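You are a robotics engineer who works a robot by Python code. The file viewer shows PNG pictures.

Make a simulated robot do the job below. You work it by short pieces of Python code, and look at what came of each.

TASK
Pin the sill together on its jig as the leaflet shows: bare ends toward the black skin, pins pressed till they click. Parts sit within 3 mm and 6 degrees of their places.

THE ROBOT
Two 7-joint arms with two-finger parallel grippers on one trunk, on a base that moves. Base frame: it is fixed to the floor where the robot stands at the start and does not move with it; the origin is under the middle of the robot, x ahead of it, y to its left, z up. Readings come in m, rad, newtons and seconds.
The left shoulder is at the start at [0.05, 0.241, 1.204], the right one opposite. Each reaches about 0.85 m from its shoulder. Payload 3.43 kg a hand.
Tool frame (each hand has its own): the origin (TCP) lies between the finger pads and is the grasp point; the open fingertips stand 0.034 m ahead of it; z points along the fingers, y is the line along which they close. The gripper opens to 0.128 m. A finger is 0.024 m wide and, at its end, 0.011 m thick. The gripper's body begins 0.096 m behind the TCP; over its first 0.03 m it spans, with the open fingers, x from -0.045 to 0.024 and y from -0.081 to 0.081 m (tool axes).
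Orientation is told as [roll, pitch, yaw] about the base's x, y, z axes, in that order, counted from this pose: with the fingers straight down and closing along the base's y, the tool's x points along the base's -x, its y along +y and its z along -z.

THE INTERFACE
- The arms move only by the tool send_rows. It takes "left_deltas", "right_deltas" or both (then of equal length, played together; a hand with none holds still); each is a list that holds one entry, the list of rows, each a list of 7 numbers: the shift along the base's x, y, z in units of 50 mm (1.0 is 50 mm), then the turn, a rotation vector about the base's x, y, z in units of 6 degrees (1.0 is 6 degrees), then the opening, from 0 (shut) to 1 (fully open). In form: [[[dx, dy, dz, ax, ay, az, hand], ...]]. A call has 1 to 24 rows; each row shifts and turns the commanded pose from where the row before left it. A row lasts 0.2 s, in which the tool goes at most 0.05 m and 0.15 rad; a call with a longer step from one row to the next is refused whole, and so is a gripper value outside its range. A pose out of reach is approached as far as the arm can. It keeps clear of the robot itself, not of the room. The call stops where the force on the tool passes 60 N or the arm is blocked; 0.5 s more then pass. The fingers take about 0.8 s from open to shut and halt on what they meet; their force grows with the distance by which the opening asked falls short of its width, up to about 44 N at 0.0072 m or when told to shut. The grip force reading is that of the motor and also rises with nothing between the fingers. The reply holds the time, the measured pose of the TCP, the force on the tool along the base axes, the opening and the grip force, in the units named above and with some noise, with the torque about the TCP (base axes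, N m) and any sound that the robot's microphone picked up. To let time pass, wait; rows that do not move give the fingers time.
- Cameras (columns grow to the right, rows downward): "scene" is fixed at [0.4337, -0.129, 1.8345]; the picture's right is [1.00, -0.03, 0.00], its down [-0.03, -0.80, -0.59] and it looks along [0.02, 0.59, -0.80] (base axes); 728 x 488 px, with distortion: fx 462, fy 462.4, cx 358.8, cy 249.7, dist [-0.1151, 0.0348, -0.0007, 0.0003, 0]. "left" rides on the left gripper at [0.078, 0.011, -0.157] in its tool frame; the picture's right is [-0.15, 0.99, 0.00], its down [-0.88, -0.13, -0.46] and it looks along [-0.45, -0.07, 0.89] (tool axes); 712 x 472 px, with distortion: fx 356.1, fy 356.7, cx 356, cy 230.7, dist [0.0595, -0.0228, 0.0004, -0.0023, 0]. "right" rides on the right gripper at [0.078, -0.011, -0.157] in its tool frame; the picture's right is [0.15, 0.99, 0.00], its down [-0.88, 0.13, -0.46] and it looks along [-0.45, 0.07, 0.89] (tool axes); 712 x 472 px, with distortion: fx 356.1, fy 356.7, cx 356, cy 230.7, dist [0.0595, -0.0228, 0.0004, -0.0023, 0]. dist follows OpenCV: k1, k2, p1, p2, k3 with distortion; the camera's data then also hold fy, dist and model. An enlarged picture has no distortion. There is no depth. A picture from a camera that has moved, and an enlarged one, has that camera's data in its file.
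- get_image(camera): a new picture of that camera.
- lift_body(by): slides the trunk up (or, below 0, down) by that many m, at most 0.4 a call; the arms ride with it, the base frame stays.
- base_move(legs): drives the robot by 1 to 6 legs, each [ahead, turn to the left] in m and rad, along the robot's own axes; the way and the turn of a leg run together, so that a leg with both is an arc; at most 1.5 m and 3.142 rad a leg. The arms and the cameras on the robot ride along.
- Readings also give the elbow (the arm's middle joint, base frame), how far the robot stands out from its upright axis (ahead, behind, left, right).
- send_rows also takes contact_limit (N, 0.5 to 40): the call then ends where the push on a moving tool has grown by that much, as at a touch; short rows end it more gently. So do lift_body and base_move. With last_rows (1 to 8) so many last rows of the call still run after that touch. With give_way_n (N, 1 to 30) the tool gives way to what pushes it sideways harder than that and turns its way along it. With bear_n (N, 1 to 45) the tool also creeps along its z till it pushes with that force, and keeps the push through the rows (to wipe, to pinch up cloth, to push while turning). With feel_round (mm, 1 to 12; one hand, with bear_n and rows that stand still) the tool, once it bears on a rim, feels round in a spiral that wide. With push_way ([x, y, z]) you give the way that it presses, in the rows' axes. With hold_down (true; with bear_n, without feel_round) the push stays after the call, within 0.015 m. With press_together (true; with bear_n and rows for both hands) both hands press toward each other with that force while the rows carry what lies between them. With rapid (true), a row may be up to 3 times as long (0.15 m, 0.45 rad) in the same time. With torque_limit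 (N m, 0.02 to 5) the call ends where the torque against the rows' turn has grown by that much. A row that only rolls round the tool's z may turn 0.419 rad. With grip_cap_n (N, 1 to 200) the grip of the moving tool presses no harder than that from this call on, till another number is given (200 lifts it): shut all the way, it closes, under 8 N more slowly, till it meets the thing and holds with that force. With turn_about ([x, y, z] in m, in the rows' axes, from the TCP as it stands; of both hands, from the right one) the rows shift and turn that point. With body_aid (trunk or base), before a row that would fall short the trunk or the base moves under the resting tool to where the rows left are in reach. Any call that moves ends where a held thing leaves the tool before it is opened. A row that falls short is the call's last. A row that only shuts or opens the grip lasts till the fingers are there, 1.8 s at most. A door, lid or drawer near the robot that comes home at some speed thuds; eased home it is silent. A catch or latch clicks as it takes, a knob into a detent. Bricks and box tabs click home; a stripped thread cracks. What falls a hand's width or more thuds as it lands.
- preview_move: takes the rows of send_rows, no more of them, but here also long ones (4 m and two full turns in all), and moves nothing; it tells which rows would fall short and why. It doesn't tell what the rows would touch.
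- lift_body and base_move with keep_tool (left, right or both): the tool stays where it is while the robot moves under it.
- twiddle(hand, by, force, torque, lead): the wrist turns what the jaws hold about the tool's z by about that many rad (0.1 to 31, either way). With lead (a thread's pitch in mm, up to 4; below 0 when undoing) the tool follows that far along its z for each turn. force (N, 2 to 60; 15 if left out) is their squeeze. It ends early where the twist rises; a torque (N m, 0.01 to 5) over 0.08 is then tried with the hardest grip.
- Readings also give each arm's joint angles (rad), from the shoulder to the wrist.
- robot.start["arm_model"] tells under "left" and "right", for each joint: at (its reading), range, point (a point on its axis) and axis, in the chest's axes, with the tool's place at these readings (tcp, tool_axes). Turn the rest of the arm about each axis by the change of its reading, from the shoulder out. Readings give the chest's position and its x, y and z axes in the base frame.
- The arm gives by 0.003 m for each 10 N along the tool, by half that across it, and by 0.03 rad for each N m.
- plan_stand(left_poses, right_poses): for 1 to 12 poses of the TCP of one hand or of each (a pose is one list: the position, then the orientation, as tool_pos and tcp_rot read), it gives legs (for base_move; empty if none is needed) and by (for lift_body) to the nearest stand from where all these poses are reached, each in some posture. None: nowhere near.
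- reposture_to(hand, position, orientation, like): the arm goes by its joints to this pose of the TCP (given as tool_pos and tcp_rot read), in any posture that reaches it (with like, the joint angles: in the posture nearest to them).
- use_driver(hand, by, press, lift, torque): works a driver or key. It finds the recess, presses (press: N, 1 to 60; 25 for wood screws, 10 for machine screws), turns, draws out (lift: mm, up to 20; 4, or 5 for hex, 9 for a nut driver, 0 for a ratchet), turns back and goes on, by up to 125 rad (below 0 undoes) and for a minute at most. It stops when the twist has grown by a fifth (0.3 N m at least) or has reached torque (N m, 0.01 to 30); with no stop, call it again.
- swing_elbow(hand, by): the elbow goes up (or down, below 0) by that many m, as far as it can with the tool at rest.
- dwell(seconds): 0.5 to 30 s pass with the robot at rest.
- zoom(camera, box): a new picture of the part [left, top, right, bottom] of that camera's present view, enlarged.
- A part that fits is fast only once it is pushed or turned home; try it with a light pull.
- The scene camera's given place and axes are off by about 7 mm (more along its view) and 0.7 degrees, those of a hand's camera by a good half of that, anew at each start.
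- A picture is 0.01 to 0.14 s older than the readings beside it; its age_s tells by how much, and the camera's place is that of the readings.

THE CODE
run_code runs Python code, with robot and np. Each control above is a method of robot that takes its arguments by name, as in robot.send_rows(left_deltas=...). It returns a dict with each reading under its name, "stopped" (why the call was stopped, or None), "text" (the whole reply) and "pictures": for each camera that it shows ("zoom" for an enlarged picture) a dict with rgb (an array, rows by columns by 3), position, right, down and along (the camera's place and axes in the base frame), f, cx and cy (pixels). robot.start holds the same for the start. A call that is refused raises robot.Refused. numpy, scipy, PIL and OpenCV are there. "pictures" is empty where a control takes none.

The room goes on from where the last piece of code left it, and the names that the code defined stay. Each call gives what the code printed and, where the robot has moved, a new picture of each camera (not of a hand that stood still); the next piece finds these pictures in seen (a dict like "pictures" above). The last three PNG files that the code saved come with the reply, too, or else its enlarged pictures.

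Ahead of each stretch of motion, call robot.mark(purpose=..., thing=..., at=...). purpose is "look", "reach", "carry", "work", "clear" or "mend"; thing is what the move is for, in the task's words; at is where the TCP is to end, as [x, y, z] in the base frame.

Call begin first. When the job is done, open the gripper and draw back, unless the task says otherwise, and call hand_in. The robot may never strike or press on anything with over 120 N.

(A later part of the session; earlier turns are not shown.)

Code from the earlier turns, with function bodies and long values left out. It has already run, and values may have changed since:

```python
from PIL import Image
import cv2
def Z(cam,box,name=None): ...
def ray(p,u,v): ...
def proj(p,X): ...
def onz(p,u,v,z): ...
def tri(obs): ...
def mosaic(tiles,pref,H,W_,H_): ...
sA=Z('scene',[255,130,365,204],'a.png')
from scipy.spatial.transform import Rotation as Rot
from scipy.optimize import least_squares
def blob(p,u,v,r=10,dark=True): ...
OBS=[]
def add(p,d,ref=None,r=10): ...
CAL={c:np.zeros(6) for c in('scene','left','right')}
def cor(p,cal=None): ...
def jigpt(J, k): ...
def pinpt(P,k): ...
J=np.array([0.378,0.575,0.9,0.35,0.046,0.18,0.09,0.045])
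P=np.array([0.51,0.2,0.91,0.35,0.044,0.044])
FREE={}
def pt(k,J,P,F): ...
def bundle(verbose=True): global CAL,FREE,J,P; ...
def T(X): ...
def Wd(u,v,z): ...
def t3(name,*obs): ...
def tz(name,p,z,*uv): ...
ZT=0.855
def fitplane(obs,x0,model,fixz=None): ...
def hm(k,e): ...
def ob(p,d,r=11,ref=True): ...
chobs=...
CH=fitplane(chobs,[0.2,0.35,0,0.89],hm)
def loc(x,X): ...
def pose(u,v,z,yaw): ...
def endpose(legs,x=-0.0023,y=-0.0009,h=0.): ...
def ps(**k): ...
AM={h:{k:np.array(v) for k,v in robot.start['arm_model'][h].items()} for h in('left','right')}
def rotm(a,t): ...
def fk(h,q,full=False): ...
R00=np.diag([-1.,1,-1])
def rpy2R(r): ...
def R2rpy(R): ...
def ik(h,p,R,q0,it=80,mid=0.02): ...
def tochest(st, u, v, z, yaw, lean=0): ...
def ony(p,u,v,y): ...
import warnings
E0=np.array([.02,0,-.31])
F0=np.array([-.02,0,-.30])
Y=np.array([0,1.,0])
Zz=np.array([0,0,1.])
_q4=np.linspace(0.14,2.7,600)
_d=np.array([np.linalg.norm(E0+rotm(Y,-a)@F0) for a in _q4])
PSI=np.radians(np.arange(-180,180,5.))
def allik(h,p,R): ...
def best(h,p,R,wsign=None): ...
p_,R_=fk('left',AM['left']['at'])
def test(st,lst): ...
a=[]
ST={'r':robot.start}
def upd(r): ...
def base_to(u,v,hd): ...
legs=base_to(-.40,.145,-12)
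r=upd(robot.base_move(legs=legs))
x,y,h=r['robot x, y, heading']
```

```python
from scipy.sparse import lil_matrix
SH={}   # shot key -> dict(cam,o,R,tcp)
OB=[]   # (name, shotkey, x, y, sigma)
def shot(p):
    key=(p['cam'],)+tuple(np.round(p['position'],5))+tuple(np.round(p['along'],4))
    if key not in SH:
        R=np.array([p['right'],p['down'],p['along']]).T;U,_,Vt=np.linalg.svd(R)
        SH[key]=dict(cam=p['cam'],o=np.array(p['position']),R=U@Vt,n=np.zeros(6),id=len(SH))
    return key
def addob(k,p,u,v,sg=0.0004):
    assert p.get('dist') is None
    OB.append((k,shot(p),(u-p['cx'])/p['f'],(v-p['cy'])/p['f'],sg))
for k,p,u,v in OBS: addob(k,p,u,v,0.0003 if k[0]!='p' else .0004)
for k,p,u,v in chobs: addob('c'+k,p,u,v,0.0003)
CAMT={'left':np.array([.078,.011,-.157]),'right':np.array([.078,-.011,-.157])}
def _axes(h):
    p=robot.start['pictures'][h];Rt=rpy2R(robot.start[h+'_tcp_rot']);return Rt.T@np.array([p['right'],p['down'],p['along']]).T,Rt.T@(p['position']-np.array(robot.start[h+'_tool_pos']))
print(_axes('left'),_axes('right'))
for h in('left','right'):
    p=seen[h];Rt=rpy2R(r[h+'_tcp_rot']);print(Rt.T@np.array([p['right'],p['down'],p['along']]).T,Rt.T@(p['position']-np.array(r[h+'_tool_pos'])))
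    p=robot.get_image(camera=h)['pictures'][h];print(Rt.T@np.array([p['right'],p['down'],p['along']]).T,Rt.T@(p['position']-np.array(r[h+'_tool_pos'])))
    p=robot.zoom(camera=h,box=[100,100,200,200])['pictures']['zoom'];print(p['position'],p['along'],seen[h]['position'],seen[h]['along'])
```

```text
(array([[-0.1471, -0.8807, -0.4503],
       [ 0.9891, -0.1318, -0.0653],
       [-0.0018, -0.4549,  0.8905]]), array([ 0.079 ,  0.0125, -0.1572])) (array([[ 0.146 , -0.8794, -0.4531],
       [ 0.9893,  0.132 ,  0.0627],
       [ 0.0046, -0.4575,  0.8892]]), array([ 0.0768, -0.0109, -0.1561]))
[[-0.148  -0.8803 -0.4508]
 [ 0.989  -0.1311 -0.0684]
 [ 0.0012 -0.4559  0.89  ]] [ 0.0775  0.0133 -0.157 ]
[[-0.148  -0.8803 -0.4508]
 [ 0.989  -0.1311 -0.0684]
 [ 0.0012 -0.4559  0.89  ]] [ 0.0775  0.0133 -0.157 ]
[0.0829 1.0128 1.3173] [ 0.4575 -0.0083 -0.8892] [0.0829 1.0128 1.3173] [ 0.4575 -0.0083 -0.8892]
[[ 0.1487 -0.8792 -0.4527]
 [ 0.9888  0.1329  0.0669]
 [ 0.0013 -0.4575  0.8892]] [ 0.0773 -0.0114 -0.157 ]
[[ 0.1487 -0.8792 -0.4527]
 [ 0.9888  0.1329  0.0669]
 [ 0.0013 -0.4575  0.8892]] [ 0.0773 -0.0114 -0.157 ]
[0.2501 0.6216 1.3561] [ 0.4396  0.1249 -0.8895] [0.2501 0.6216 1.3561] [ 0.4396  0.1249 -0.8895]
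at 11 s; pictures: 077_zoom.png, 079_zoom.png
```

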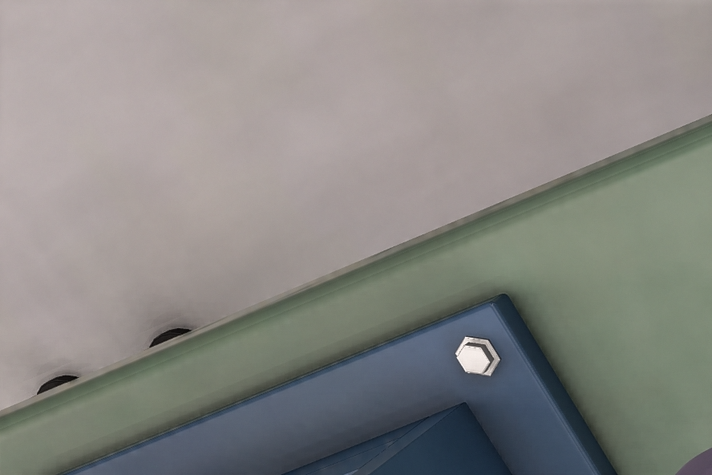

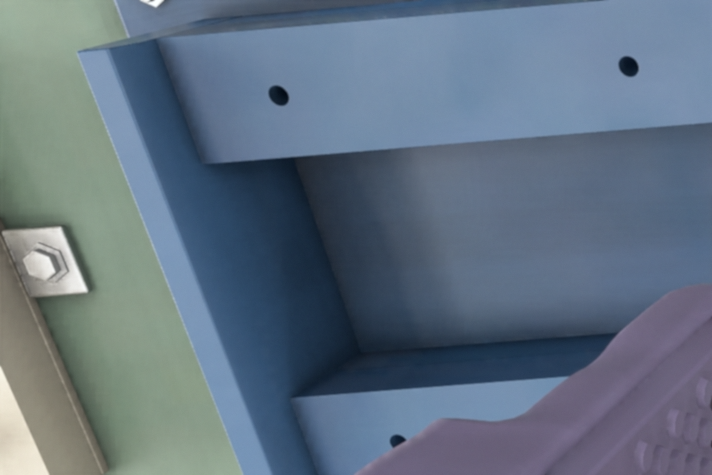

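```python
LOG={'left':[],'right':[]}
def logpose(h,r,p):
    Rt=rpy2R(r[h+'_tcp_rot']);LOG[h].append((Rt.T@np.array([p['right'],p['down'],p['along']]).T,Rt.T@(p['position']-np.array(r[h+'_tool_pos']))))
for h in('left','right'): logpose(h,robot.start,robot.start['pictures'][h]);logpose(h,r,seen[h])
def G(cam):
    p=robot.get_image(camera=cam)['pictures'][cam];p['cam']=cam;return p
def ZZ(cam,box,name=None):
    p=Z(cam,[int(round(b)) for b in box],name);p['cam']=cam;return p
def zat(p,X,half=59,name=None):
    u,v=proj(cor(p),X)[0];h,w=p['rgb'].shape[:2]
    if not(0<u<w and 0<v<h): return None
    hv=half*h/w
    u=np.clip(u,half,w-half);v=np.clip(v,hv,h-hv)
    return ZZ(p['cam'],[u-half,v-hv,u+half,v+hv],name)
def findhole(q,X,rad=.0026,search=.004):
    # elliptical edge fit of a level hole
    c=cor(q);u,v=proj(c,X)[0];d=np.linalg.norm(X-c['position']);s=q['f']/d
    g=q['rgb'].astype(np.float32).mean(2)
    dog=cv2.GaussianBlur(g,(0,0),rad*s*.55)-cv2.GaussianBlur(g,(0,0),rad*s*1.3)
    yy,xx=np.mgrid[:g.shape[0],:g.shape[1]]
    m=np.hypot(xx-u,yy-v)<search*s
    if not m.any(): return None
    i=np.argmin(np.where(m,dog,1e9));v0,u0=np.unravel_index(i,g.shape)
    try: return blob(q,u0,v0,int(rad*s*1.7)+2)
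    except Exception: return None
def sheet(items,name,cols=6,sz=160):
    rows=(len(items)+cols-1)//cols;im=np.zeros((rows*sz,cols*sz,3),np.uint8)
    for i,(k,q,u,v,hw) in enumerate(items):
        s=sz/(2*hw);M=np.float32([[s,0,sz/2-s*u],[0,s,sz/2-s*v]])
        t=cv2.warpAffine(q['rgb'],M,(sz,sz),flags=cv2.INTER_CUBIC).copy()
        cv2.drawMarker(t,(sz//2,sz//2),(0,255,0),cv2.MARKER_CROSS,10,1);cv2.putText(t,k,(3,14),0,.5,(255,255,0),1)
        im[i//cols*sz:(i//cols+1)*sz,i%cols*sz:(i%cols+1)*sz]=t
    Image.fromarray(im).save(name)
def holes(cam,pts,rad=.0026,search=.004):
    p=G(cam);out=[]
    for k,X in pts.items():
        q=zat(p,X)
        if q is None: continue
        f=findhole(q,X,rad,search)
        if f is None: continue
        out.append((k,q,f[0],f[1],.008*q['f']/np.linalg.norm(X-q['position'])))
    return out
HK=[a+str(i) for a in'nf' for i in range(6)]
# rigid bodies lying level, in base frame: x,y,z,yaw
BOD={'c':np.r_[Wd(CH[0],CH[1],CH[3]),J[3]+CH[2]],'k':np.r_[Wd(.0495,.4145,ZT+.0015),J[3]+np.radians(-7.7+90)]}
def bpt(B,m):
    c,s=np.cos(B[3]),np.sin(B[3]);return np.array([B[0]+c*m[0]-s*m[1],B[1]+s*m[0]+c*m[1],B[2]+m[2]])
def hloc(J,k):
    return [(-1 if k[0]=='n' else 1)*J[4],[-J[5],-J[6],-J[7],J[7],J[6],J[5]][int(k[1])],0]
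def PT(k,J=None,P=None,B=None,F=None):
    g=globals();J=g['J'] if J is None else J;P=g['P'] if P is None else P;B=BOD if B is None else B;F=FREE if F is None else F
    if k in F: return F[k]
    if len(k)==2: return jigpt(J,k)
    if k[0]=='p': return pinpt(P,k)
    return bpt(B[k[:-2]],hloc(J,k[-2:]))
hr=holes('right',{k:PT(k) for k in['n0','n1','n2','n3','n4','n5','f0','f2','f3','f4','f5','cn0','cn1','cf0','cf1','cf2','cn3','cn4','cn5','cf5']},search=.006)
hl=holes('left',{k:PT(k) for k in['n3','n4','n5','f3','f4','cn5','cn4','cn3','cn2','cn1','cf5']},search=.006)
sheet(hr,'a.png',7);sheet(hl,'b.png',7)
ZZ('left',[260,135,430,275],'c.png');
```

```text
at 11 s; pictures: a.png, b.png, c.png
```

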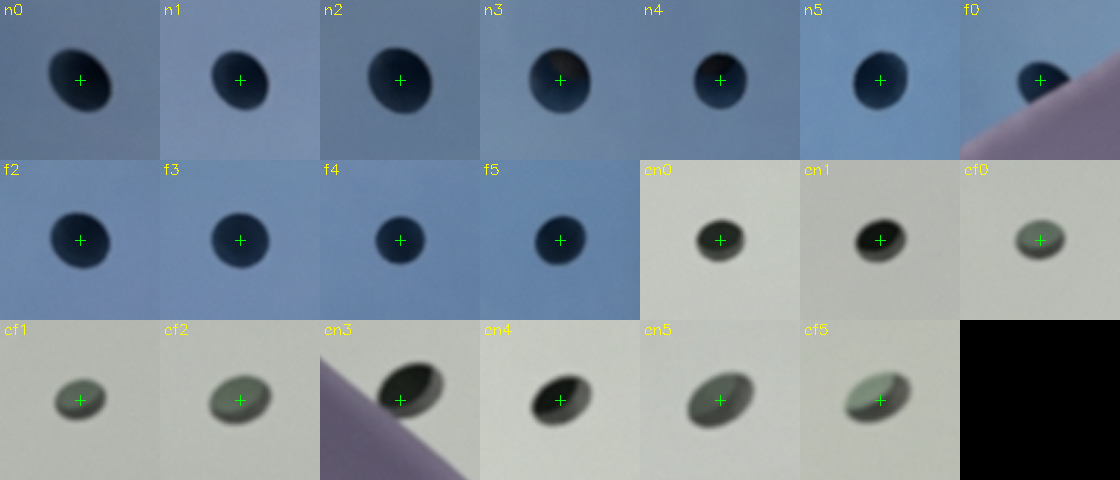

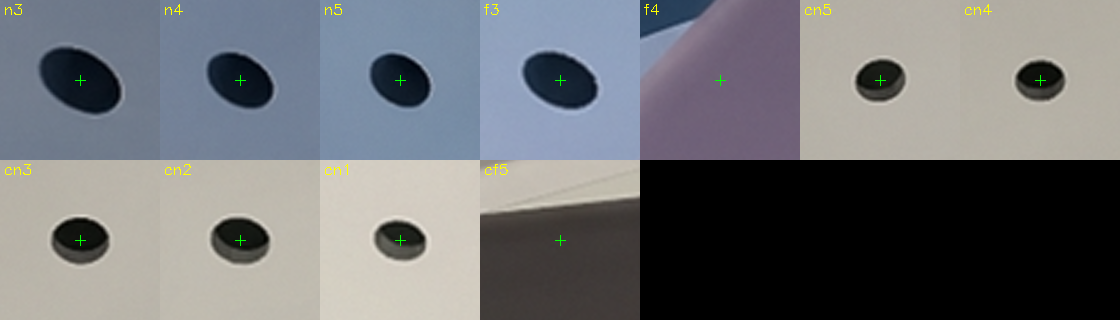

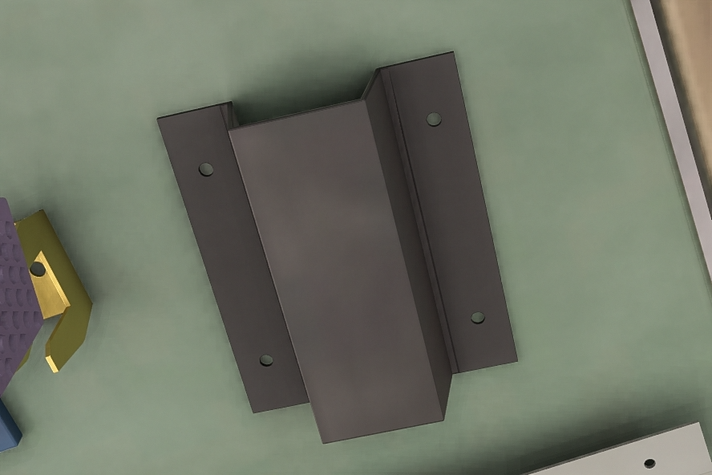

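```python
def addall(items,skip=(),sg=.0003):
    for k,q,u,v,_ in items:
        if k not in skip: addob(k,q,u,v,sg)
addall(hr,('f0','cn3','cf5'));addall(hl,('f4','cf5'))
q=ZZ('left',[260,135,430,275])
for k,(u,v) in dict(kn3=(206,169),kn2=(266,360),kf3=(434,119),kf2=(477,317)).items(): addob(k,q,u,v,.0006)
addob('kn3',sA,209,257,.0004);addob('kn2',sA,394,225,.0004)
NS=[.0004,.0012]
def campose(s,cal,n):
    c=cal[s['cam']];R=s['R']@Rot.from_rotvec(c[3:]).as_matrix();o=s['o']+s['R']@c[:3]
    if s['cam']!='scene':
        piv=s['o']+s['R'][:,2]*.176;dR=Rot.from_rotvec(n[3:]).as_matrix();o=piv+dR@(o-piv)+n[:3];R=dR@R
    return o,R
def cor(p,nuis=True):
    s=SH[shot(p)];o,R=campose(s,CAL,s['n']*nuis);q=dict(p);q['position']=o;q['right'],q['down'],q['along']=R.T;return q
def bundle(verbose=True):
    global J,P,CAL,FREE,BOD
    fk=sorted(FREE);bk=sorted(BOD);sk=[k for k in SH if any(o[1]==k for o in OB)];hk=[k for k in sk if SH[k]['cam']!='scene']
    x0=np.r_[J,P,CAL['scene'],CAL['left'],CAL['right'],np.ravel([BOD[k] for k in bk]),np.ravel([FREE[k] for k in fk]),np.ravel([SH[k]['n'] for k in hk])]
    i1=32+4*len(bk);i2=i1+3*len(fk)
    names=sorted({o[0] for o in OB});ni={k:i for i,k in enumerate(names)};si={k:i for i,k in enumerate(sk)}
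    on=np.array([ni[o[0]] for o in OB]);os_=np.array([si[o[1]] for o in OB]);xy=np.array([o[2:4] for o in OB]);sg=np.array([o[4] for o in OB])
    def un(x): return x[:8],x[8:14],dict(scene=x[14:20],left=x[20:26],right=x[26:32]),{k:x[32+4*i:36+4*i] for i,k in enumerate(bk)},{k:x[i1+3*i:i1+3*i+3] for i,k in enumerate(fk)},{k:x[i2+6*i:i2+6*i+6] for i,k in enumerate(hk)}
    def res(x):
        J,P,cal,B,F,N=un(x)
        X=np.array([PT(k,J,P,B,F) for k in names]);cp=[campose(SH[k],cal,N.get(k)) for k in sk]
        O=np.array([c[0] for c in cp]);R=np.array([c[1] for c in cp])
        c=np.einsum('nij,ni->nj',R[os_],X[on]-O[os_])
        e=(c[:,:2]/c[:,2:]-xy)/sg[:,None]
        return np.r_[e.ravel(),cal['scene']/[.005,.005,.008,.009,.009,.009],cal['left']/[.003,.003,.004,.005,.005,.005],cal['right']/[.003,.003,.004,.005,.005,.005],x[i2:]/np.tile([NS[0]]*3+[NS[1]]*3,len(hk))]
    r=least_squares(res,x0,x_scale=0.001,loss='soft_l1',f_scale=2.)
    J,P,CAL,BOD,FREE,N=un(r.x)
    for k in N: SH[k]['n']=N[k]
    sd=np.sqrt(np.diag(np.linalg.pinv(r.jac.T@r.jac)))
    e=np.hypot(*r.fun[:2*len(OB)].reshape(-1,2).T)
    if verbose:
        print('J',J,sd[:8]);print('P',P,sd[8:14])
        for i,k in enumerate(CAL):print(k,CAL[k],sd[14+6*i:20+6*i])
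        for k in bk: print(k,T(BOD[k][:3]),np.degrees(BOD[k][3]-J[3]).round(2))
        for k in fk: print(k,T(FREE[k]))
        print('rms',np.sqrt(np.mean(e**2)).round(2),'bad',[(OB[i][0],SH[OB[i][1]]['id'],e[i].round(1)) for i in np.where(e>3.5)[0]])
        print('nuis rms',np.sqrt(np.mean(np.array(list(N.values()))**2,0)),'cost',r.cost)
    return r
bundle();NS=[.00005,.0001];bundle();NS=[.0004,.0012];bundle();
```

```text
J [0.3777 0.579  0.9035 0.3469 0.047  0.1849 0.0949 0.045 ] [0.0023 0.0021 0.0028 0.001  0.0001 0.0002 0.0001 0.0001]
P [0.5119 0.2078 0.9157 0.3456 0.044  0.0439] [0.0024 0.0022 0.0028 0.0014 0.0001 0.0001]
scene [ 0.0034 -0.0043 -0.0049  0.0078  0.0005  0.005 ] [0.0026 0.0025 0.0026 0.001  0.0014 0.0012]
left [-0.0005  0.0004 -0.0017  0.0022 -0.005  -0.0035] [0.002  0.0021 0.0028 0.0014 0.0012 0.0012]
right [ 0.0002 -0.0023  0.0031  0.0013  0.0008  0.007 ] [0.002  0.0021 0.0028 0.0014 0.0011 0.0012]
c [0.2275 0.3204 0.8805] 0.01
k [0.0495 0.416  0.8549] 82.02
rms 0.46 bad []
nuis rms [0.0001 0.0001 0.0002 0.0011 0.0002 0.0006] cost 16.342263084534775
J [0.3783 0.5798 0.9048 0.3474 0.0471 0.185  0.095  0.0449] [0.0023 0.0021 0.0027 0.0005 0.     0.0001 0.0001 0.    ]
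P [0.513  0.2085 0.9161 0.3452 0.0441 0.044 ] [0.0023 0.0021 0.0027 0.0012 0.0001 0.0001]
scene [ 0.0034 -0.0035 -0.0064  0.0098  0.0009  0.0032] [0.0025 0.0024 0.0025 0.0009 0.0013 0.001 ]
left [-0.0006 -0.0005 -0.0023 -0.0016 -0.0033 -0.0033] [0.002  0.002  0.0027 0.0011 0.0005 0.0004]
right [-0.0001 -0.0014  0.0017  0.0009  0.0022  0.0078] [0.002  0.002  0.0027 0.0011 0.0005 0.0004]
c [0.2271 0.3205 0.8832] 0.02
k [0.0493 0.4158 0.8571] 82.02
rms 1.03 bad [('cn5', 4, np.float64(3.8))]
nuis rms [0.     0.0001 0.0001 0.0002 0.     0.    ] cost 62.19431162189721
J [0.3777 0.579  0.9035 0.3469 0.047  0.1849 0.0949 0.045 ] [0.0023 0.0021 0.0028 0.001  0.0001 0.0002 0.0001 0.0001]
P [0.5119 0.2078 0.9157 0.3456 0.044  0.0439] [0.0024 0.0022 0.0028 0.0014 0.0001 0.0001]
scene [ 0.0034 -0.0043 -0.0049  0.0078  0.0005  0.005 ] [0.0026 0.0025 0.0026 0.001  0.0014 0.0012]
left [-0.0005  0.0004 -0.0017  0.0022 -0.005  -0.0035] [0.002  0.0021 0.0028 0.0014 0.0012 0.0012]
right [ 0.0002 -0.0023  0.0031  0.0013  0.0008  0.007 ] [0.002  0.0021 0.0028 0.0014 0.0011 0.0012]
c [0.2275 0.3204 0.8805] 0.01
k [0.0495 0.416  0.8549] 82.02
rms 0.46 bad []
nuis rms [0.0001 0.0001 0.0002 0.0011 0.0002 0.0006] cost 16.342263084534615
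at 11 s; pictures: 114_zoom.png
```

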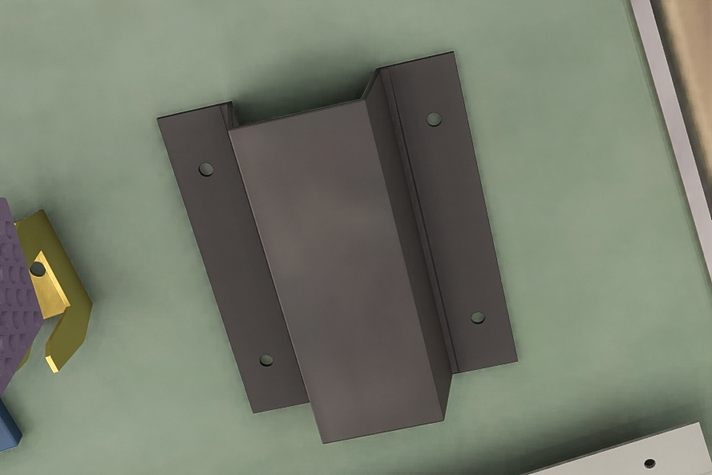

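```python
NS=[.0005,.0015]
FT={}
for h,boxes in dict(left=[[180,175,298,253],[440,145,558,223]],right=[[160,145,278,223],[440,180,558,258]]).items():
    FT[h]=[ZZ(h,b) for b in boxes]
Image.fromarray(np.hstack([q['rgb'] for q in FT['left']])).save('a.png')
Image.fromarray(np.hstack([q['rgb'] for q in FT['right']])).save('b.png')
def nomcam(h):
    m=np.diag([1,-1,1.]);o='right' if h=='left' else 'left'
    Rs=[a for a,b in LOG[h]]+[m@a@np.diag([-1,1,1.]) for a,b in LOG[o]];ts=[b for a,b in LOG[h]]+[m@b for a,b in LOG[o]]
    U,_,Vt=np.linalg.svd(np.mean(Rs,0));return U@Vt,np.clip(np.mean(ts,0),CAMT[h]-.0005,CAMT[h]+.0005)
def toolcam(q):
    h=q['cam'];R,t=nomcam(h);c=CAL[h];o=dict(q);o['position']=t+R@c[:3];o['right'],o['down'],o['along']=(R@Rot.from_rotvec(c[3:]).as_matrix()).T;return o
for h in FT:
    print(nomcam(h))
    for q,s in zip(FT[h],(-1,1)):
        print(h,s,proj(toolcam(q),[[.012,s*.064,.034],[-.012,s*.064,.034],[.012,s*.075,.034]]).round(0).tolist())
```

```text
(array([[-0.1474, -0.8799, -0.4517],
       [ 0.9891, -0.1319, -0.0659],
       [-0.0016, -0.4565,  0.8897]]), array([ 0.0777,  0.0115, -0.1568]))
left -1 [[390.0, 132.0], [459.0, 355.0], [278.0, 148.0]]
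left 1 [[183.0, 123.0], [184.0, 365.0], [306.0, 106.0]]
(array([[ 0.1474, -0.8799, -0.4517],
       [ 0.9891,  0.1319,  0.0659],
       [ 0.0016, -0.4565,  0.8897]]), array([ 0.0777, -0.0115, -0.1568]))
right -1 [[482.0, 145.0], [483.0, 391.0], [356.0, 128.0]]
right 1 [[190.0, 122.0], [120.0, 349.0], [305.0, 138.0]]
at 11 s; pictures: a.png, b.png
```

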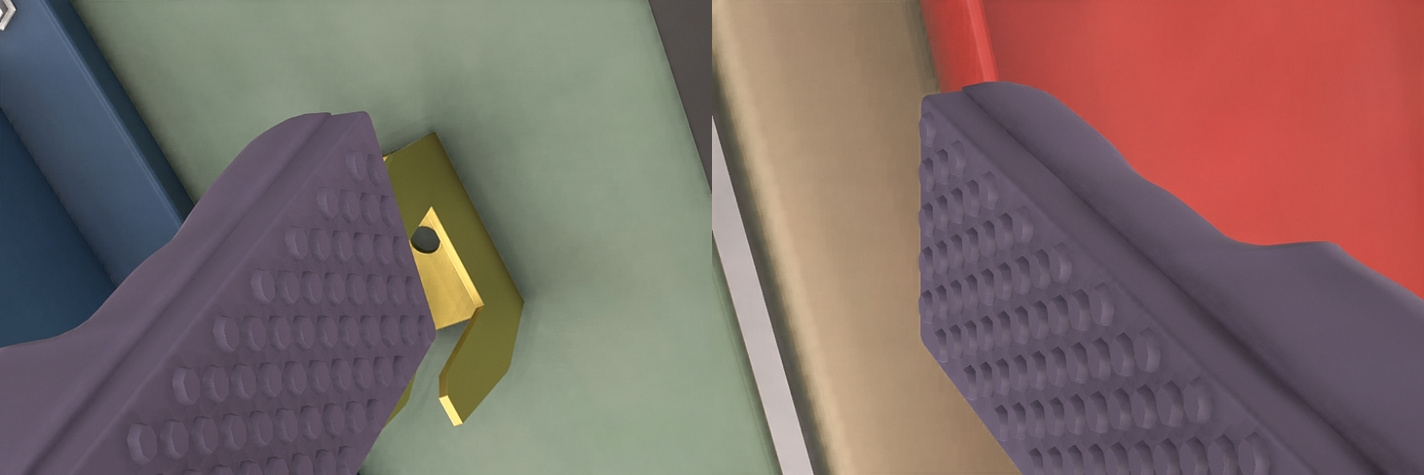

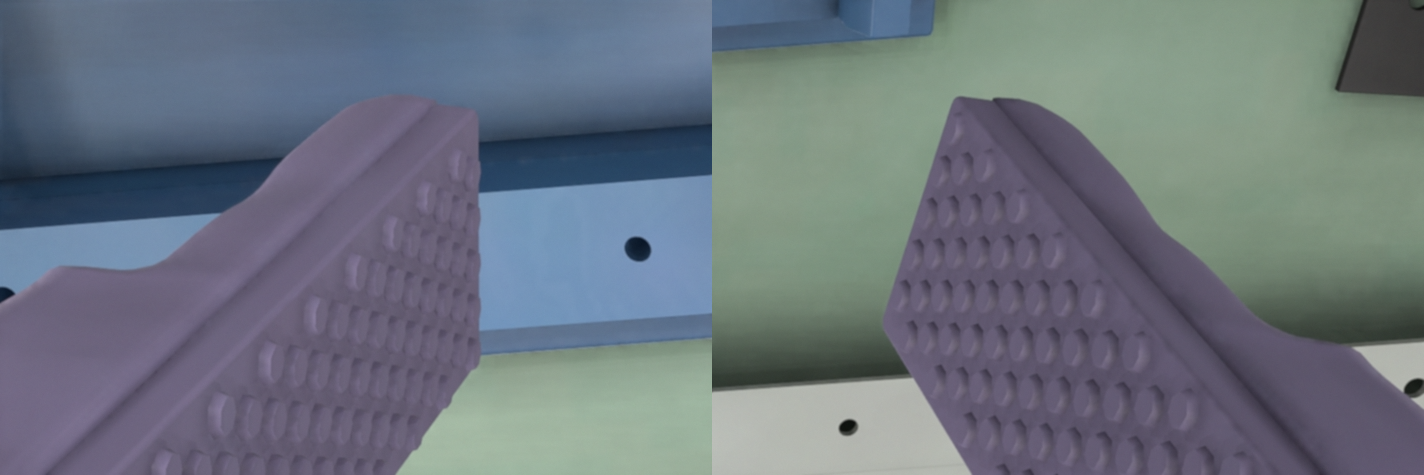

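```python
FO=[('left',FT['left'][0],1,-1,369,112),('left',FT['left'][0],-1,-1,437,338),('left',FT['left'][1],1,1,210,97),('left',FT['left'][1],-1,1,209,342),
    ('right',FT['right'][0],1,-1,479,110),('right',FT['right'][0],-1,-1,480,366),('right',FT['right'][1],1,1,244,97),('right',FT['right'][1],-1,1,172,322)]
FG=np.array([.012,.0648,.034])
def bundle(verbose=True):
    global J,P,CAL,FREE,BOD,FG
    fk=sorted(FREE);bk=sorted(BOD);used={o[1] for o in OB};sk=[k for k in SH if k in used];hk=[k for k in sk if SH[k]['cam']!='scene']
    x0=np.r_[J,P,CAL['scene'],CAL['left'],CAL['right'],FG,np.ravel([BOD[k] for k in bk]),np.ravel([FREE[k] for k in fk]),np.ravel([SH[k]['n'] for k in hk])]
    i1=35+4*len(bk);i2=i1+3*len(fk)
    names=sorted({o[0] for o in OB});ni={k:i for i,k in enumerate(names)};si={k:i for i,k in enumerate(sk)}
    on=np.array([ni[o[0]] for o in OB]);os_=np.array([si[o[1]] for o in OB]);xy=np.array([o[2:4] for o in OB]);sg=np.array([o[4] for o in OB])
    NC={h:nomcam(h) for h in('left','right')}
    def un(x): return x[:8],x[8:14],dict(scene=x[14:20],left=x[20:26],right=x[26:32]),x[32:35],{k:x[35+4*i:39+4*i] for i,k in enumerate(bk)},{k:x[i1+3*i:i1+3*i+3] for i,k in enumerate(fk)},{k:x[i2+6*i:i2+6*i+6] for i,k in enumerate(hk)}
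    def res(x):
        J,P,cal,fg,B,F,N=un(x)
        X=np.array([PT(k,J,P,B,F) for k in names]);cp=[campose(SH[k],cal,N.get(k)) for k in sk]
        O=np.array([c[0] for c in cp]);R=np.array([c[1] for c in cp])
        c=np.einsum('nij,ni->nj',R[os_],X[on]-O[os_])
        e=(c[:,:2]/c[:,2:]-xy)/sg[:,None];ef=[]
        for h,q,sx,sy,u,v in FO:
            Rn,t=NC[h];cc=(Rn@Rot.from_rotvec(cal[h][3:]).as_matrix()).T@(fg*[sx,sy,1]-t-Rn@cal[h][:3])
            ef+=[(cc[0]/cc[2]-(u-q['cx'])/q['f'])/.002,(cc[1]/cc[2]-(v-q['cy'])/q['f'])/.002]
        return np.r_[e.ravel(),ef,(fg-[.012,.0648,.034])/[.0004,.001,.001],cal['scene']/[.005,.005,.008,.009,.009,.009],cal['left']/[.003,.003,.004,.005,.005,.005],cal['right']/[.003,.003,.004,.005,.005,.005],x[i2:]/np.tile([NS[0]]*3+[NS[1]]*3,len(hk))]
    r=least_squares(res,x0,x_scale=0.001,loss='soft_l1',f_scale=2.)
    J,P,CAL,FG,BOD,FREE,N=un(r.x)
    for k in N: SH[k]['n']=N[k]
    sd=np.sqrt(np.diag(np.linalg.pinv(r.jac.T@r.jac)))
    e=np.hypot(*r.fun[:2*len(OB)].reshape(-1,2).T)
    if verbose:
        print('J',J,sd[:4]);print('P',P,sd[8:12])
        for i,k in enumerate(CAL):print(k,CAL[k],sd[14+6*i:20+6*i])
        print('FG',FG,r.fun[2*len(OB):2*len(OB)+2*len(FO)].round(1))
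        for k in bk: print(k,T(BOD[k][:3]),np.degrees(BOD[k][3]-J[3]).round(2))
        for k in fk: print(k,T(FREE[k]))
        print('rms',np.sqrt(np.mean(e**2)).round(2),'bad',[(OB[i][0],SH[OB[i][1]]['id'],e[i].round(1)) for i in np.where(e>3.5)[0]])
        print('nuis rms',np.sqrt(np.mean(np.array(list(N.values()))**2,0)),'cost',round(r.cost,1))
    return r
bundle()
def RT(yaw,lean=0): return rotm(Zz,J[3]+np.radians(yaw))@rotm(Y,-np.radians(lean))@R00
def cur(h):
    r=ST['r'];return np.array(r[h+'_tool_pos']),rpy2R(r[h+'_tcp_rot'])
GR={'left':1.,'right':1.}
def curve(h,way,blend=.04,start=None):
    """way: list of (pos,R or None,opening or None). Dense, corner-blended path; arc length in rows at full speed"""
    p0,R0=start or cur(h);Ps=[p0];rv=[np.zeros(3)];gs=[GR[h]];Rl=R0
    for p,R,g in way:
        R=Rl if R is None else R
        rv.append(rv[-1]+Rot.from_matrix(R@Rl.T).as_rotvec());Rl=R;Ps.append(np.array(p,float));gs.append(gs[-1] if g is None else g)
    K=np.c_[np.array(Ps)/.05,np.array(rv)/.15,np.array(gs)]
    ln=lambda d:np.maximum(np.linalg.norm(d[...,:3],axis=-1),np.linalg.norm(d[...,3:6],axis=-1))
    pts=[K[0]]
    for i in range(1,len(K)-1):
        a,b=K[i-1]-K[i],K[i+1]-K[i];la,lb=ln(a)+1e-9,ln(b)+1e-9
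        A=K[i]+a*min(blend/.05/la,.5);B=K[i]+b*min(blend/.05/lb,.5)
        for t in np.linspace(0,1,12): pts.append((1-t)**2*A+2*t*(1-t)*K[i]+t*t*B)
    pts.append(K[-1]);pts=np.array(pts)
    s=np.r_[0,np.cumsum(ln(np.diff(pts,axis=0))+1e-7)]
    return pts,s,R0,Rl
def prof(n):
    w=np.minimum(1,np.minimum((np.arange(n)+.8)/2.6,(n-np.arange(n)-.4)/3.2));return np.r_[0,np.cumsum(w)]/w.sum()
def nrows(L,speed):
    n=1
    while np.diff(prof(n)).max()*L>speed: n+=1
    return n
def torows(c,n):
    pts,s,R0,R1=c;ss=prof(n)*s[-1];Q=np.array([np.interp(ss,s,pts[:,j]) for j in range(7)]).T
    d=np.diff(Q,axis=0);rv=d[:,3:6]*.15
    for _ in range(3):
        R=R0
        for v in rv: R=Rot.from_rotvec(v).as_matrix()@R
        rv=rv+np.outer(np.diff(prof(n)),Rot.from_matrix(R1@R.T).as_rotvec())
    return np.c_[d[:,:3],rv/np.radians(6),np.clip(Q[1:,6],0,1)].round(5).tolist()
def plan(left=None,right=None,speed=.85,blend=.04,nmin=1):
    cs={h:curve(h,w,blend) for h,w in(('left',left),('right',right)) if w}
    n=max([nmin]+[nrows(c[1][-1],speed) for c in cs.values()])
    return {h+'_deltas':[torows(c,n)] for h,c in cs.items()}
def show(r=None):
    r=r or ST['r']
    for h in('left','right'):
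        p,R=cur(h);e=np.degrees(R2rpy(rotm(Zz,-J[3])@R))
        print(h,'T',T(p),'rpy',e.round(2),'F',r[h+'_ft_force'],'M',r[h+'_wrist_torque'],'open',r[h+'_opening'],r[h+'_grasp_force'],'q',np.round(r[h+'_joint angles'],2))
    ex=[l for l in r['text'].split('\n') if not l.startswith(('left_','right_','trunk','robot x','stands','chest'))];print(' | '.join(ex))
def send(pl,quiet=False,**k):
    n=len(next(iter(pl.values()))[0])
    for i in range(0,n,24):
        r=upd(robot.send_rows(**{a:[b[0][i:i+24]] for a,b in pl.items()},**k))
        for a,b in pl.items(): GR[a[:-7]]=b[0][i:i+24][-1][6]
        if r.get('stopped'): break
    if not quiet: show()
    return r
def mark(purpose,thing,at): robot.mark(purpose=purpose,thing=thing,at=[round(float(x),4) for x in at])
def chestpt(x,y,z):
    r=ST['r'];c=np.array(r['chest position']);A=np.array(r['chest axes']);o=c+x*A[0]+y*A[1];o[2]=z;return o
c=BOD['c'];hov=np.r_[c[:2],c[2]+.034+.03]
pl=plan(left=[(hov+[0,0,.05],RT(-90),1),(hov,None,1)],right=[(chestpt(.36,-.2,1.19),RT(-30),1),(chestpt(.27,-.38,1.13),RT(-60),1)])
print(len(pl['left_deltas'][0]));print(robot.preview_move(**pl)['text'])
```

```text
J [0.3815 0.5781 0.9007 0.3468 0.0471 0.1852 0.0951 0.045 ] [0.0009 0.0004 0.002  0.0009]
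P [0.5158 0.2063 0.9131 0.3456 0.0441 0.0439] [0.0009 0.0005 0.002  0.0014]
scene [ 0.0071 -0.0021 -0.0048  0.0077  0.0007  0.005 ] [0.0017 0.0016 0.0019 0.001  0.0014 0.0012]
left [-0.0006  0.0022  0.0016  0.002  -0.005  -0.0034] [0.0004 0.0006 0.002  0.0015 0.0013 0.0012]
right [-0.0021 -0.      0.0067  0.0015  0.0007  0.0073] [0.0003 0.0006 0.002  0.0015 0.0013 0.0013]
FG [0.0119 0.0653 0.0338] [-0.4  0.1  0.1 -0.   0.4 -0.4  0.5 -0.2  0.2  0.3  0.2 -0.8 -0.5  0.  -0.9  1.2]
c [0.2278 0.3209 0.8777] 0.0
k [0.0496 0.4165 0.852 ] 82.03
rms 0.46 bad []
nuis rms [0.0003 0.0003 0.0002 0.0012 0.0002 0.0007] cost 20.5
15
left hand would fall short: row 14 (row 14: joint 1, 2 at its end (1 is at the shoulder); short by 0.02 m and 0.0 rad; another posture of the arm reaches the last pose; with body_aid the robot looks for a place from which the rows are in reach)
right hand would fall short: row 15 (row 15: joint 1, 6 at its end (1 is at the shoulder); short by 0.006 m and 0.017 rad; another posture of the arm reaches the last pose; with body_aid the robot looks for a place from which the rows are in reach)
at 11 s; pictures: scene
```

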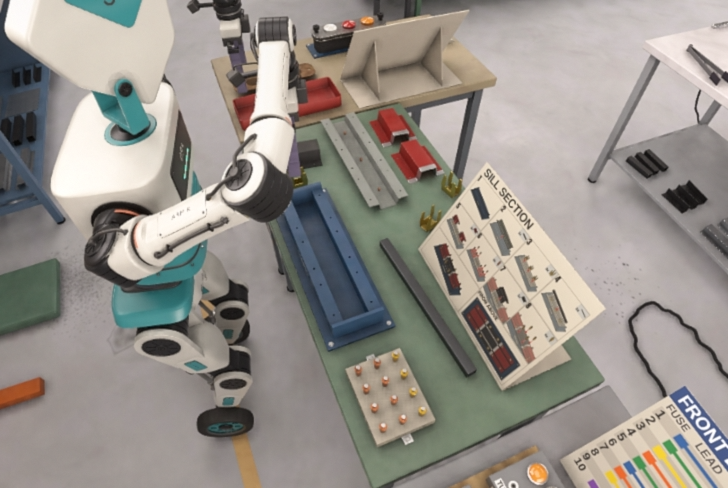

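```python
def stance():
    r=ST['r'];c=np.array(r['chest position']);A=np.array(r['chest axes']);t=T(c);return (t[0],t[1],np.degrees(np.arctan2(A[0,1],A[0,0])-J[3]),c[2])
def opts(st,h,a,nm=''):
    p,R=tochest(st,*a);r=allik(h,p,R)
    if r is None: print(nm,'out');return
    Q,M,el=r;s=1 if h=='left' else -1
    for ws in(-1,1):
        m=(np.sign(Q[:,5])==ws)&(Q[:,1]<np.pi/2)&(Q[:,1]>-1)&((s*el[:,1]>0.17)|(el[:,0]>.25))
        Mm=np.where(m,M,-9);i=Mm.argmax();ok=Mm>0.05
        print(nm,ws,Q[i].round(2),Mm[i].round(2),'elbow z',(el[ok,2].min().round(2),el[ok,2].max().round(2)) if ok.any() else None, el[i].round(2))
stB=stance();print(stB);stA=(-.295,.115,-32,1.203)
for nm,st,a in[('ch',stB,(.228,.321,.91,-90)),('chP',stB,(0,0,.935,-90)),('b3',stB,(.014,.29,.89,0)),('bP+',stB,(0,.14,.915,0)),('b1',stA,(.305,.012,.89,18)),('bP0',stA,(0,0,.915,0)),('b2',stA,(.425,.1,.89,-76)),('bP-',stA,(0,-.14,.915,0)),('rA',stA,(.383,.42,.9,-90)),('P-',stA,(0,-.14,.95,90)),('rB',stA,(.385,.243,.9,-90)),('P+',stB,(0,.14,.95,-90)),('k',stB,(.05,.416,.9,-8))]:
    opts(st,'left',a,nm)
for nm,st,a in[('tube',stA,(.175,-.25,.89,-90)),('tP',stA,(0,-.035,.94,-90)),('tube',stA,(.175,-.25,.89,90)),('tP',stA,(0,-.035,.94,90)),('pin',stB,(0,-.4,.92,0)),('n0',stB,(-.047,-.185,.95,0)),('f5',stB,(.047,.185,.95,0)),('n5',stB,(-.047,.185,.95,0))]:
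    opts(st,'right',a,nm)
```

```text
(np.float64(-0.3975326585292971), np.float64(0.14714801795296778), np.float64(-12.571388939465974), np.float64(1.204))
ch -1 [ 1.62  0.68 -1.87  1.18  1.71 -1.34 -0.88] 0.67 elbow z (np.float64(-0.16), np.float64(0.09)) [0.3  0.42 0.01]
ch 1 [ 1.62  0.68 -1.87  1.18 -1.43  1.34  2.26] 0.67 elbow z (np.float64(-0.16), np.float64(0.09)) [0.3  0.42 0.01]
chP -1 [ 1.53  0.05 -1.63  1.49  1.54 -1.51  0.09] 0.45 elbow z (np.float64(-0.12), np.float64(0.16)) [ 0.36  0.24 -0.01]
chP 1 [ 2.19 -0.29 -2.43  1.49 -0.58  0.83  2.86] 0.12 elbow z (np.float64(0.15), np.float64(0.16)) [0.3  0.14 0.16]
b3 -1 [ 1.05  0.98 -1.25  2.13  1.27 -1.62  1.32] 0.38 elbow z (np.float64(-0.17), np.float64(0.1)) [ 0.22  0.49 -0.09]
b3 1 [ 1.05  0.98 -1.25  2.13 -1.87  1.62 -1.82] 0.38 elbow z (np.float64(-0.17), np.float64(0.1)) [ 0.22  0.49 -0.09]
bP+ -1 [ 1.56  0.49 -1.73  1.93  1.5  -1.42  1.66] 0.58 elbow z (np.float64(-0.15), np.float64(0.17)) [ 0.33  0.37 -0.01]
bP+ 1 [ 1.56  0.49 -1.73  1.93 -1.64  1.42 -1.48] 0.58 elbow z (np.float64(-0.15), np.float64(0.17)) [ 0.33  0.37 -0.01]
b1 -1 [ 1.59  0.57 -1.87  1.24  1.68 -1.3   1.53] 0.69 elbow z (np.float64(-0.17), np.float64(0.07)) [0.32 0.39 0.  ]
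b1 1 [ 1.59  0.57 -1.87  1.24 -1.46  1.3  -1.61] 0.69 elbow z (np.float64(-0.17), np.float64(0.07)) [0.32 0.39 0.  ]
bP0 -1 [ 1.36  0.45 -1.56  2.16  1.37 -1.61  2.26] 0.35 elbow z (np.float64(-0.14), np.float64(0.21)) [ 0.33  0.36 -0.06]
bP0 1 [ 1.36  0.45 -1.56  2.16 -1.77  1.61 -0.88] 0.35 elbow z (np.float64(-0.14), np.float64(0.21)) [ 0.33  0.36 -0.06]
b2 -1 [ 1.52  0.55 -1.82  0.69  1.76 -1.36 -0.64] 0.65 elbow z (np.float64(-0.12), np.float64(0.03)) [ 0.32  0.39 -0.02]
b2 1 [ 1.58  0.53 -2.02  0.69 -1.21  1.3   2.48] 0.52 elbow z (np.float64(-0.12), np.float64(0.03)) [ 0.33  0.38 -0.  ]
bP- -1 [ 1.49  0.06 -1.65  1.6   1.49 -1.49  2.11] 0.46 elbow z (np.float64(-0.14), np.float64(0.16)) [ 0.36  0.24 -0.03]
bP- 1 [ 1.49  0.06 -1.65  1.6  -1.66  1.49 -1.03] 0.46 elbow z (np.float64(-0.14), np.float64(0.16)) [ 0.36  0.24 -0.03]
rA -1 [ 1.65  1.37 -1.9   1.19  1.68 -1.34 -1.21] 0.67 elbow z (np.float64(-0.16), np.float64(0.11)) [ 0.13  0.54 -0.  ]
rA 1 [ 1.65  1.37 -1.9   1.19 -1.46  1.34  1.93] 0.67 elbow z (np.float64(-0.16), np.float64(0.11)) [ 0.13  0.54 -0.  ]
P- -1 [ 1.56  0.06 -1.61  1.61  1.56 -1.53 -2.6 ] 0.4 elbow z (np.float64(-0.11), np.float64(0.17)) [ 0.36  0.24 -0.  ]
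P- 1 [ 1.56  0.06 -1.61  1.61 -1.58  1.53  0.54] 0.46 elbow z (np.float64(-0.11), np.float64(0.19)) [ 0.36  0.24 -0.  ]
rB -1 [ 1.56  1.07 -1.78  1.26  1.63 -1.36 -0.83] 0.64 elbow z (np.float64(-0.16), np.float64(0.1)) [ 0.22  0.5  -0.01]
rB 1 [ 1.56  1.07 -1.78  1.26 -1.51  1.36  2.31] 0.64 elbow z (np.float64(-0.16), np.float64(0.1)) [ 0.22  0.5  -0.01]
P+ -1 [ 1.72  0.49 -1.79  1.95  1.64 -1.38  0.09] 0.57 elbow z (np.float64(-0.11), np.float64(0.2)) [0.33 0.37 0.04]
P+ 1 [ 2.33  0.09 -2.51  1.95 -0.83  0.71  2.91] 0.06 elbow z (np.float64(0.2), np.float64(0.2)) [0.29 0.26 0.2 ]
k -1 [ 1.    1.31 -1.16  2.03  1.38 -1.51  0.77] 0.48 elbow z (np.float64(-0.17), np.float64(0.14)) [ 0.14  0.54 -0.05]
k 1 [ 1.    1.31 -1.16  2.03 -1.76  1.51 -2.37] 0.48 elbow z (np.float64(-0.17), np.float64(0.14)) [ 0.14  0.54 -0.05]
tube -1 [ 1.43  0.08 -1.56  0.81  1.47 -1.47  1.75] 0.48 elbow z (np.float64(-0.14), np.float64(0.04)) [ 0.36 -0.25 -0.04]
tube 1 [ 1.43  0.08 -1.56  0.81 -1.67  1.47 -1.39] 0.48 elbow z (np.float64(-0.13), np.float64(0.04)) [ 0.36 -0.25 -0.04]
tP -1 [ 2.1  -0.03 -2.13  1.89  2.   -0.93  2.63] 0.37 elbow z (np.float64(-0.12), np.float64(0.21)) [ 0.32 -0.22  0.15]
tP 1 [ 1.64  0.15 -1.72  1.89 -1.55  1.41 -0.39] 0.55 elbow z (np.float64(-0.12), np.float64(0.21)) [ 0.36 -0.27  0.02]
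tube -1 [ 1.43  0.08 -1.56  0.81  1.47 -1.47 -1.39] 0.48 elbow z (np.float64(-0.14), np.float64(0.04)) [ 0.36 -0.25 -0.04]
tube 1 [ 1.43  0.08 -1.56  0.81 -1.67  1.47  1.75] 0.48 elbow z (np.float64(-0.13), np.float64(0.04)) [ 0.36 -0.25 -0.04]
tP -1 [ 1.64  0.15 -1.72  1.89  1.59 -1.41 -0.39] 0.55 elbow z (np.float64(-0.12), np.float64(0.21)) [ 0.36 -0.27  0.02]
tP 1 [ 2.1  -0.03 -2.13  1.89 -1.14  0.93  2.63] 0.37 elbow z (np.float64(-0.12), np.float64(0.21)) [ 0.32 -0.22  0.15]
pin -1 [ 1.69  1.06 -1.92  1.34  1.69 -1.35  0.03] 0.65 elbow z (np.float64(-0.14), np.float64(0.12)) [ 0.22 -0.5   0.01]
pin 1 [ 1.91 -0.07  2.27  1.34  1.02  1.05  1.93] 0.3 elbow z (np.float64(-0.14), np.float64(0.12)) [ 0.35 -0.23  0.09]
n0 -1 [ 1.9   0.94 -2.03  1.99  1.67 -1.32  0.78] 0.52 elbow z (np.float64(-0.11), np.float64(0.13)) [ 0.24 -0.48  0.06]
n0 1 [ 1.9   0.94 -2.03  1.99 -1.47  1.32 -2.37] 0.52 elbow z (np.float64(-0.11), np.float64(0.13)) [ 0.24 -0.48  0.06]
f5 -1 [ 1.53 -0.21 -1.58  1.17  1.54 -1.55  1.16] 0.19 elbow z (np.float64(-0.12), np.float64(0.1)) [ 0.35 -0.16 -0.01]
f5 1 [ 1.53 -0.21 -1.58  1.17 -1.6   1.55 -1.98] 0.19 elbow z (np.float64(-0.12), np.float64(0.1)) [ 0.35 -0.16 -0.01]
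n5 -1 [ 1.5  -0.11 -1.56  1.6   1.5  -1.59  1.49] 0.29 elbow z (np.float64(-0.12), np.float64(0.16)) [ 0.36 -0.19 -0.02]
n5 1 [ 1.5  -0.11 -1.56  1.6  -1.64  1.59 -1.65] 0.29 elbow z (np.float64(-0.12), np.float64(0.16)) [ 0.36 -0.19 -0.02]
at 11 s; pictures: none, as the robot has not moved
```

```python
hov=np.r_[BOD['c'][:2],BOD['c'][2]+.034+.075]
p_,R_=tochest(stB,*T(hov),-90);Q,M,el=allik('left',p_,R_)
q0=np.array(ST['r']['left_joint angles'])
m=(Q[:,5]<0)&(M>.3)&(Q[:,1]<1.57)&(el[:,1]>.2)
for i in np.where(m)[0][::2]: print(Q[i].round(2),M[i].round(2),el[i].round(2))
i=np.where(m)[0][np.argmin(np.abs(el[m,2]-0.0))];qL=Q[i]
def totable(st,p): 
    return rotm(Zz,np.radians(st[2]))@p+[st[0],st[1],st[3]]
for t in np.linspace(0,1,9):
    p,R=fk('left',q0+(qL-q0)*t);print(t,totable(stB,p),np.degrees(np.arccos(-R[2,2])).round())
pl=plan(right=[(chestpt(.42,-.36,1.13),RT(-90),1)]);print(robot.preview_move(**pl)['text'])
```

```text
[ 1.53  0.71 -1.43  1.19  1.5  -1.66 -0.87] 0.34 [ 0.3   0.43 -0.01]
[ 1.66  0.71 -1.66  1.19  1.64 -1.56 -0.87] 0.44 [0.3  0.43 0.02]
[ 1.78  0.69 -1.89  1.19  1.79 -1.46 -0.88] 0.54 [0.3  0.42 0.05]
[ 1.89  0.65 -2.1   1.19  1.94 -1.37 -0.91] 0.47 [0.3  0.41 0.07]
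0.0 [-0.0587  0.4814  1.1604] 0.0
0.125 [-0.0197  0.4865  1.1393] 9.0
0.25 [0.0202 0.482  1.1108] 17.0
0.375 [0.0597 0.4656 1.0784] 21.0
0.5 [0.0971 0.4384 1.046 ] 23.0
0.625 [0.1312 0.4047 1.0173] 22.0
0.75 [0.1627 0.3704 0.9953] 17.0
0.875 [0.1938 0.3412 0.9836] 10.0
1.0 [0.2277 0.3209 0.9867] nan
every row is in reach
at 11 s; pictures: scene
```

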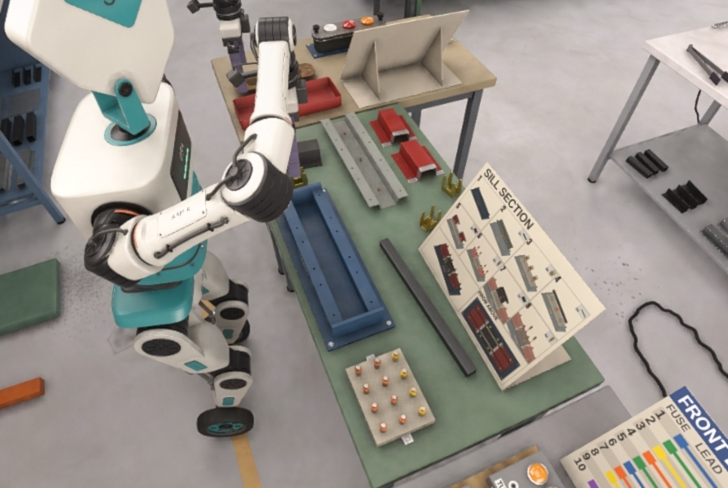

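```python
mark('reach','the grey channel of the sill',np.r_[hov[:2],BOD['c'][2]+.028])
r=upd(robot.reposture_to(hand='left',position=[float(x) for x in hov],orientation=[float(x) for x in R2rpy(RT(-90))],like=[1.72,.7,-1.78,1.19,1.71,-1.5,-.87]));show()
pl_=G('left');logpose('left',r,pl_)
hl=holes('left',{k:PT(k) for k in['cn3','cf3','cn2','cf2','cn1','cf1','cn4','cf4','cn0','cf0','f5','f4','f3','n5']},search=.005)
sheet(hl,'a.png',7)
```

```text
left T [0.2278 0.3218 0.9861] rpy [  0.06  -0.29 -90.06] F [0.0, 0.7, -0.1] M [-0.02, 0.01, -0.02] open 0.1279 0.0 q [ 1.69  0.71 -1.7   1.19  1.68 -1.54 -0.87]
right T [-0.031   0.0798  1.1993] rpy [  0.11   0.06 -12.65] F [-0.6, 0.1, 0.0] M [0.0, -0.03, 0.01] open 0.1279 0.1 q [ 2.07  0.16 -1.41  1.5  -1.08  1.82 -1.69]
t: 14.3
at 14 s; pictures: scene, left, a.png
```

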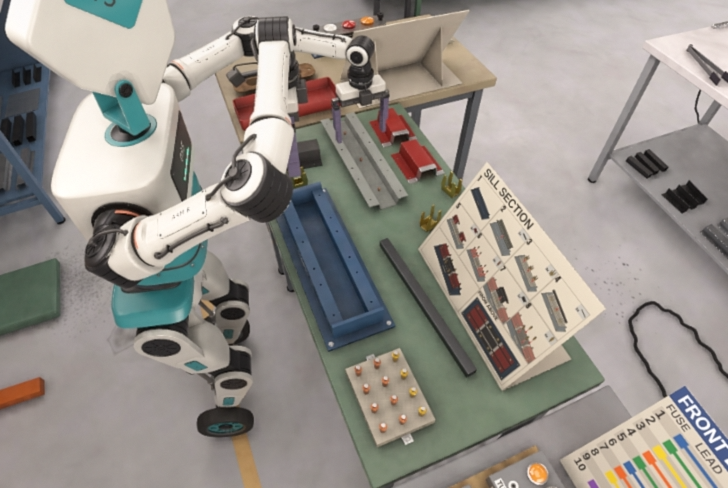

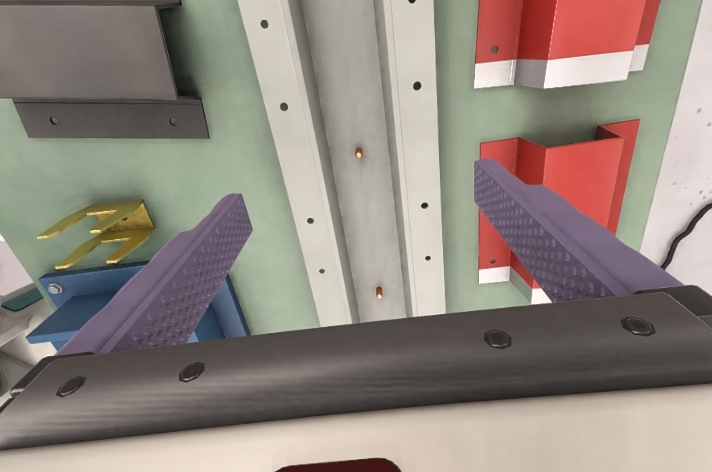

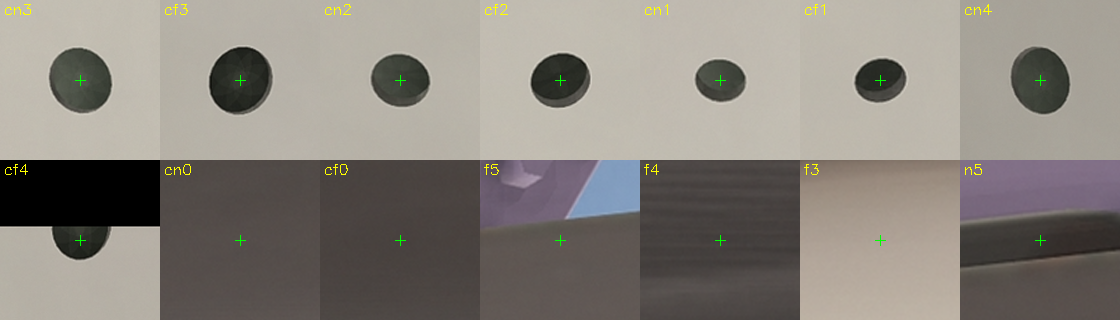

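```python
addall(hl,('cf4','cn0','cf0','f5','f4','f3','n5'))
bundle()
b3a=ZZ('left',[25,180,175,280],'a.png')
lk=ZZ('left',[0,40,230,190],'b.png')
lr=ZZ('left',[440,0,680,160],'c.png')
```

```text
J [0.3817 0.5784 0.8996 0.3474 0.0471 0.1852 0.0951 0.0451] [0.0005 0.0003 0.0014 0.0008]
P [0.5164 0.2067 0.9119 0.3463 0.0441 0.044 ] [0.0006 0.0004 0.0015 0.0013]
scene [ 0.0079 -0.0015 -0.0038  0.0079  0.0002  0.0045] [0.0016 0.0015 0.0017 0.001  0.0013 0.0011]
left [-0.0005  0.0023  0.0029  0.0026 -0.0048 -0.004 ] [0.0003 0.0005 0.0015 0.0012 0.0012 0.0011]
right [-0.0021 -0.0001  0.0079  0.0015  0.001   0.0068] [0.0003 0.0006 0.0016 0.0014 0.0013 0.0012]
FG [0.0119 0.065  0.0337] [-0.7 -0.  -0.2 -0.2  0.2 -0.4  0.3 -0.1  0.1  0.2  0.1 -0.8 -0.6 -0.  -1.   1.2]
c [0.2278 0.321  0.8767] -0.0
k [0.0496 0.4166 0.8509] 82.01
rms 0.46 bad []
nuis rms [0.0004 0.0004 0.0002 0.001  0.0003 0.0006] cost 23.3
at 14 s; pictures: a.png, b.png, c.png
```

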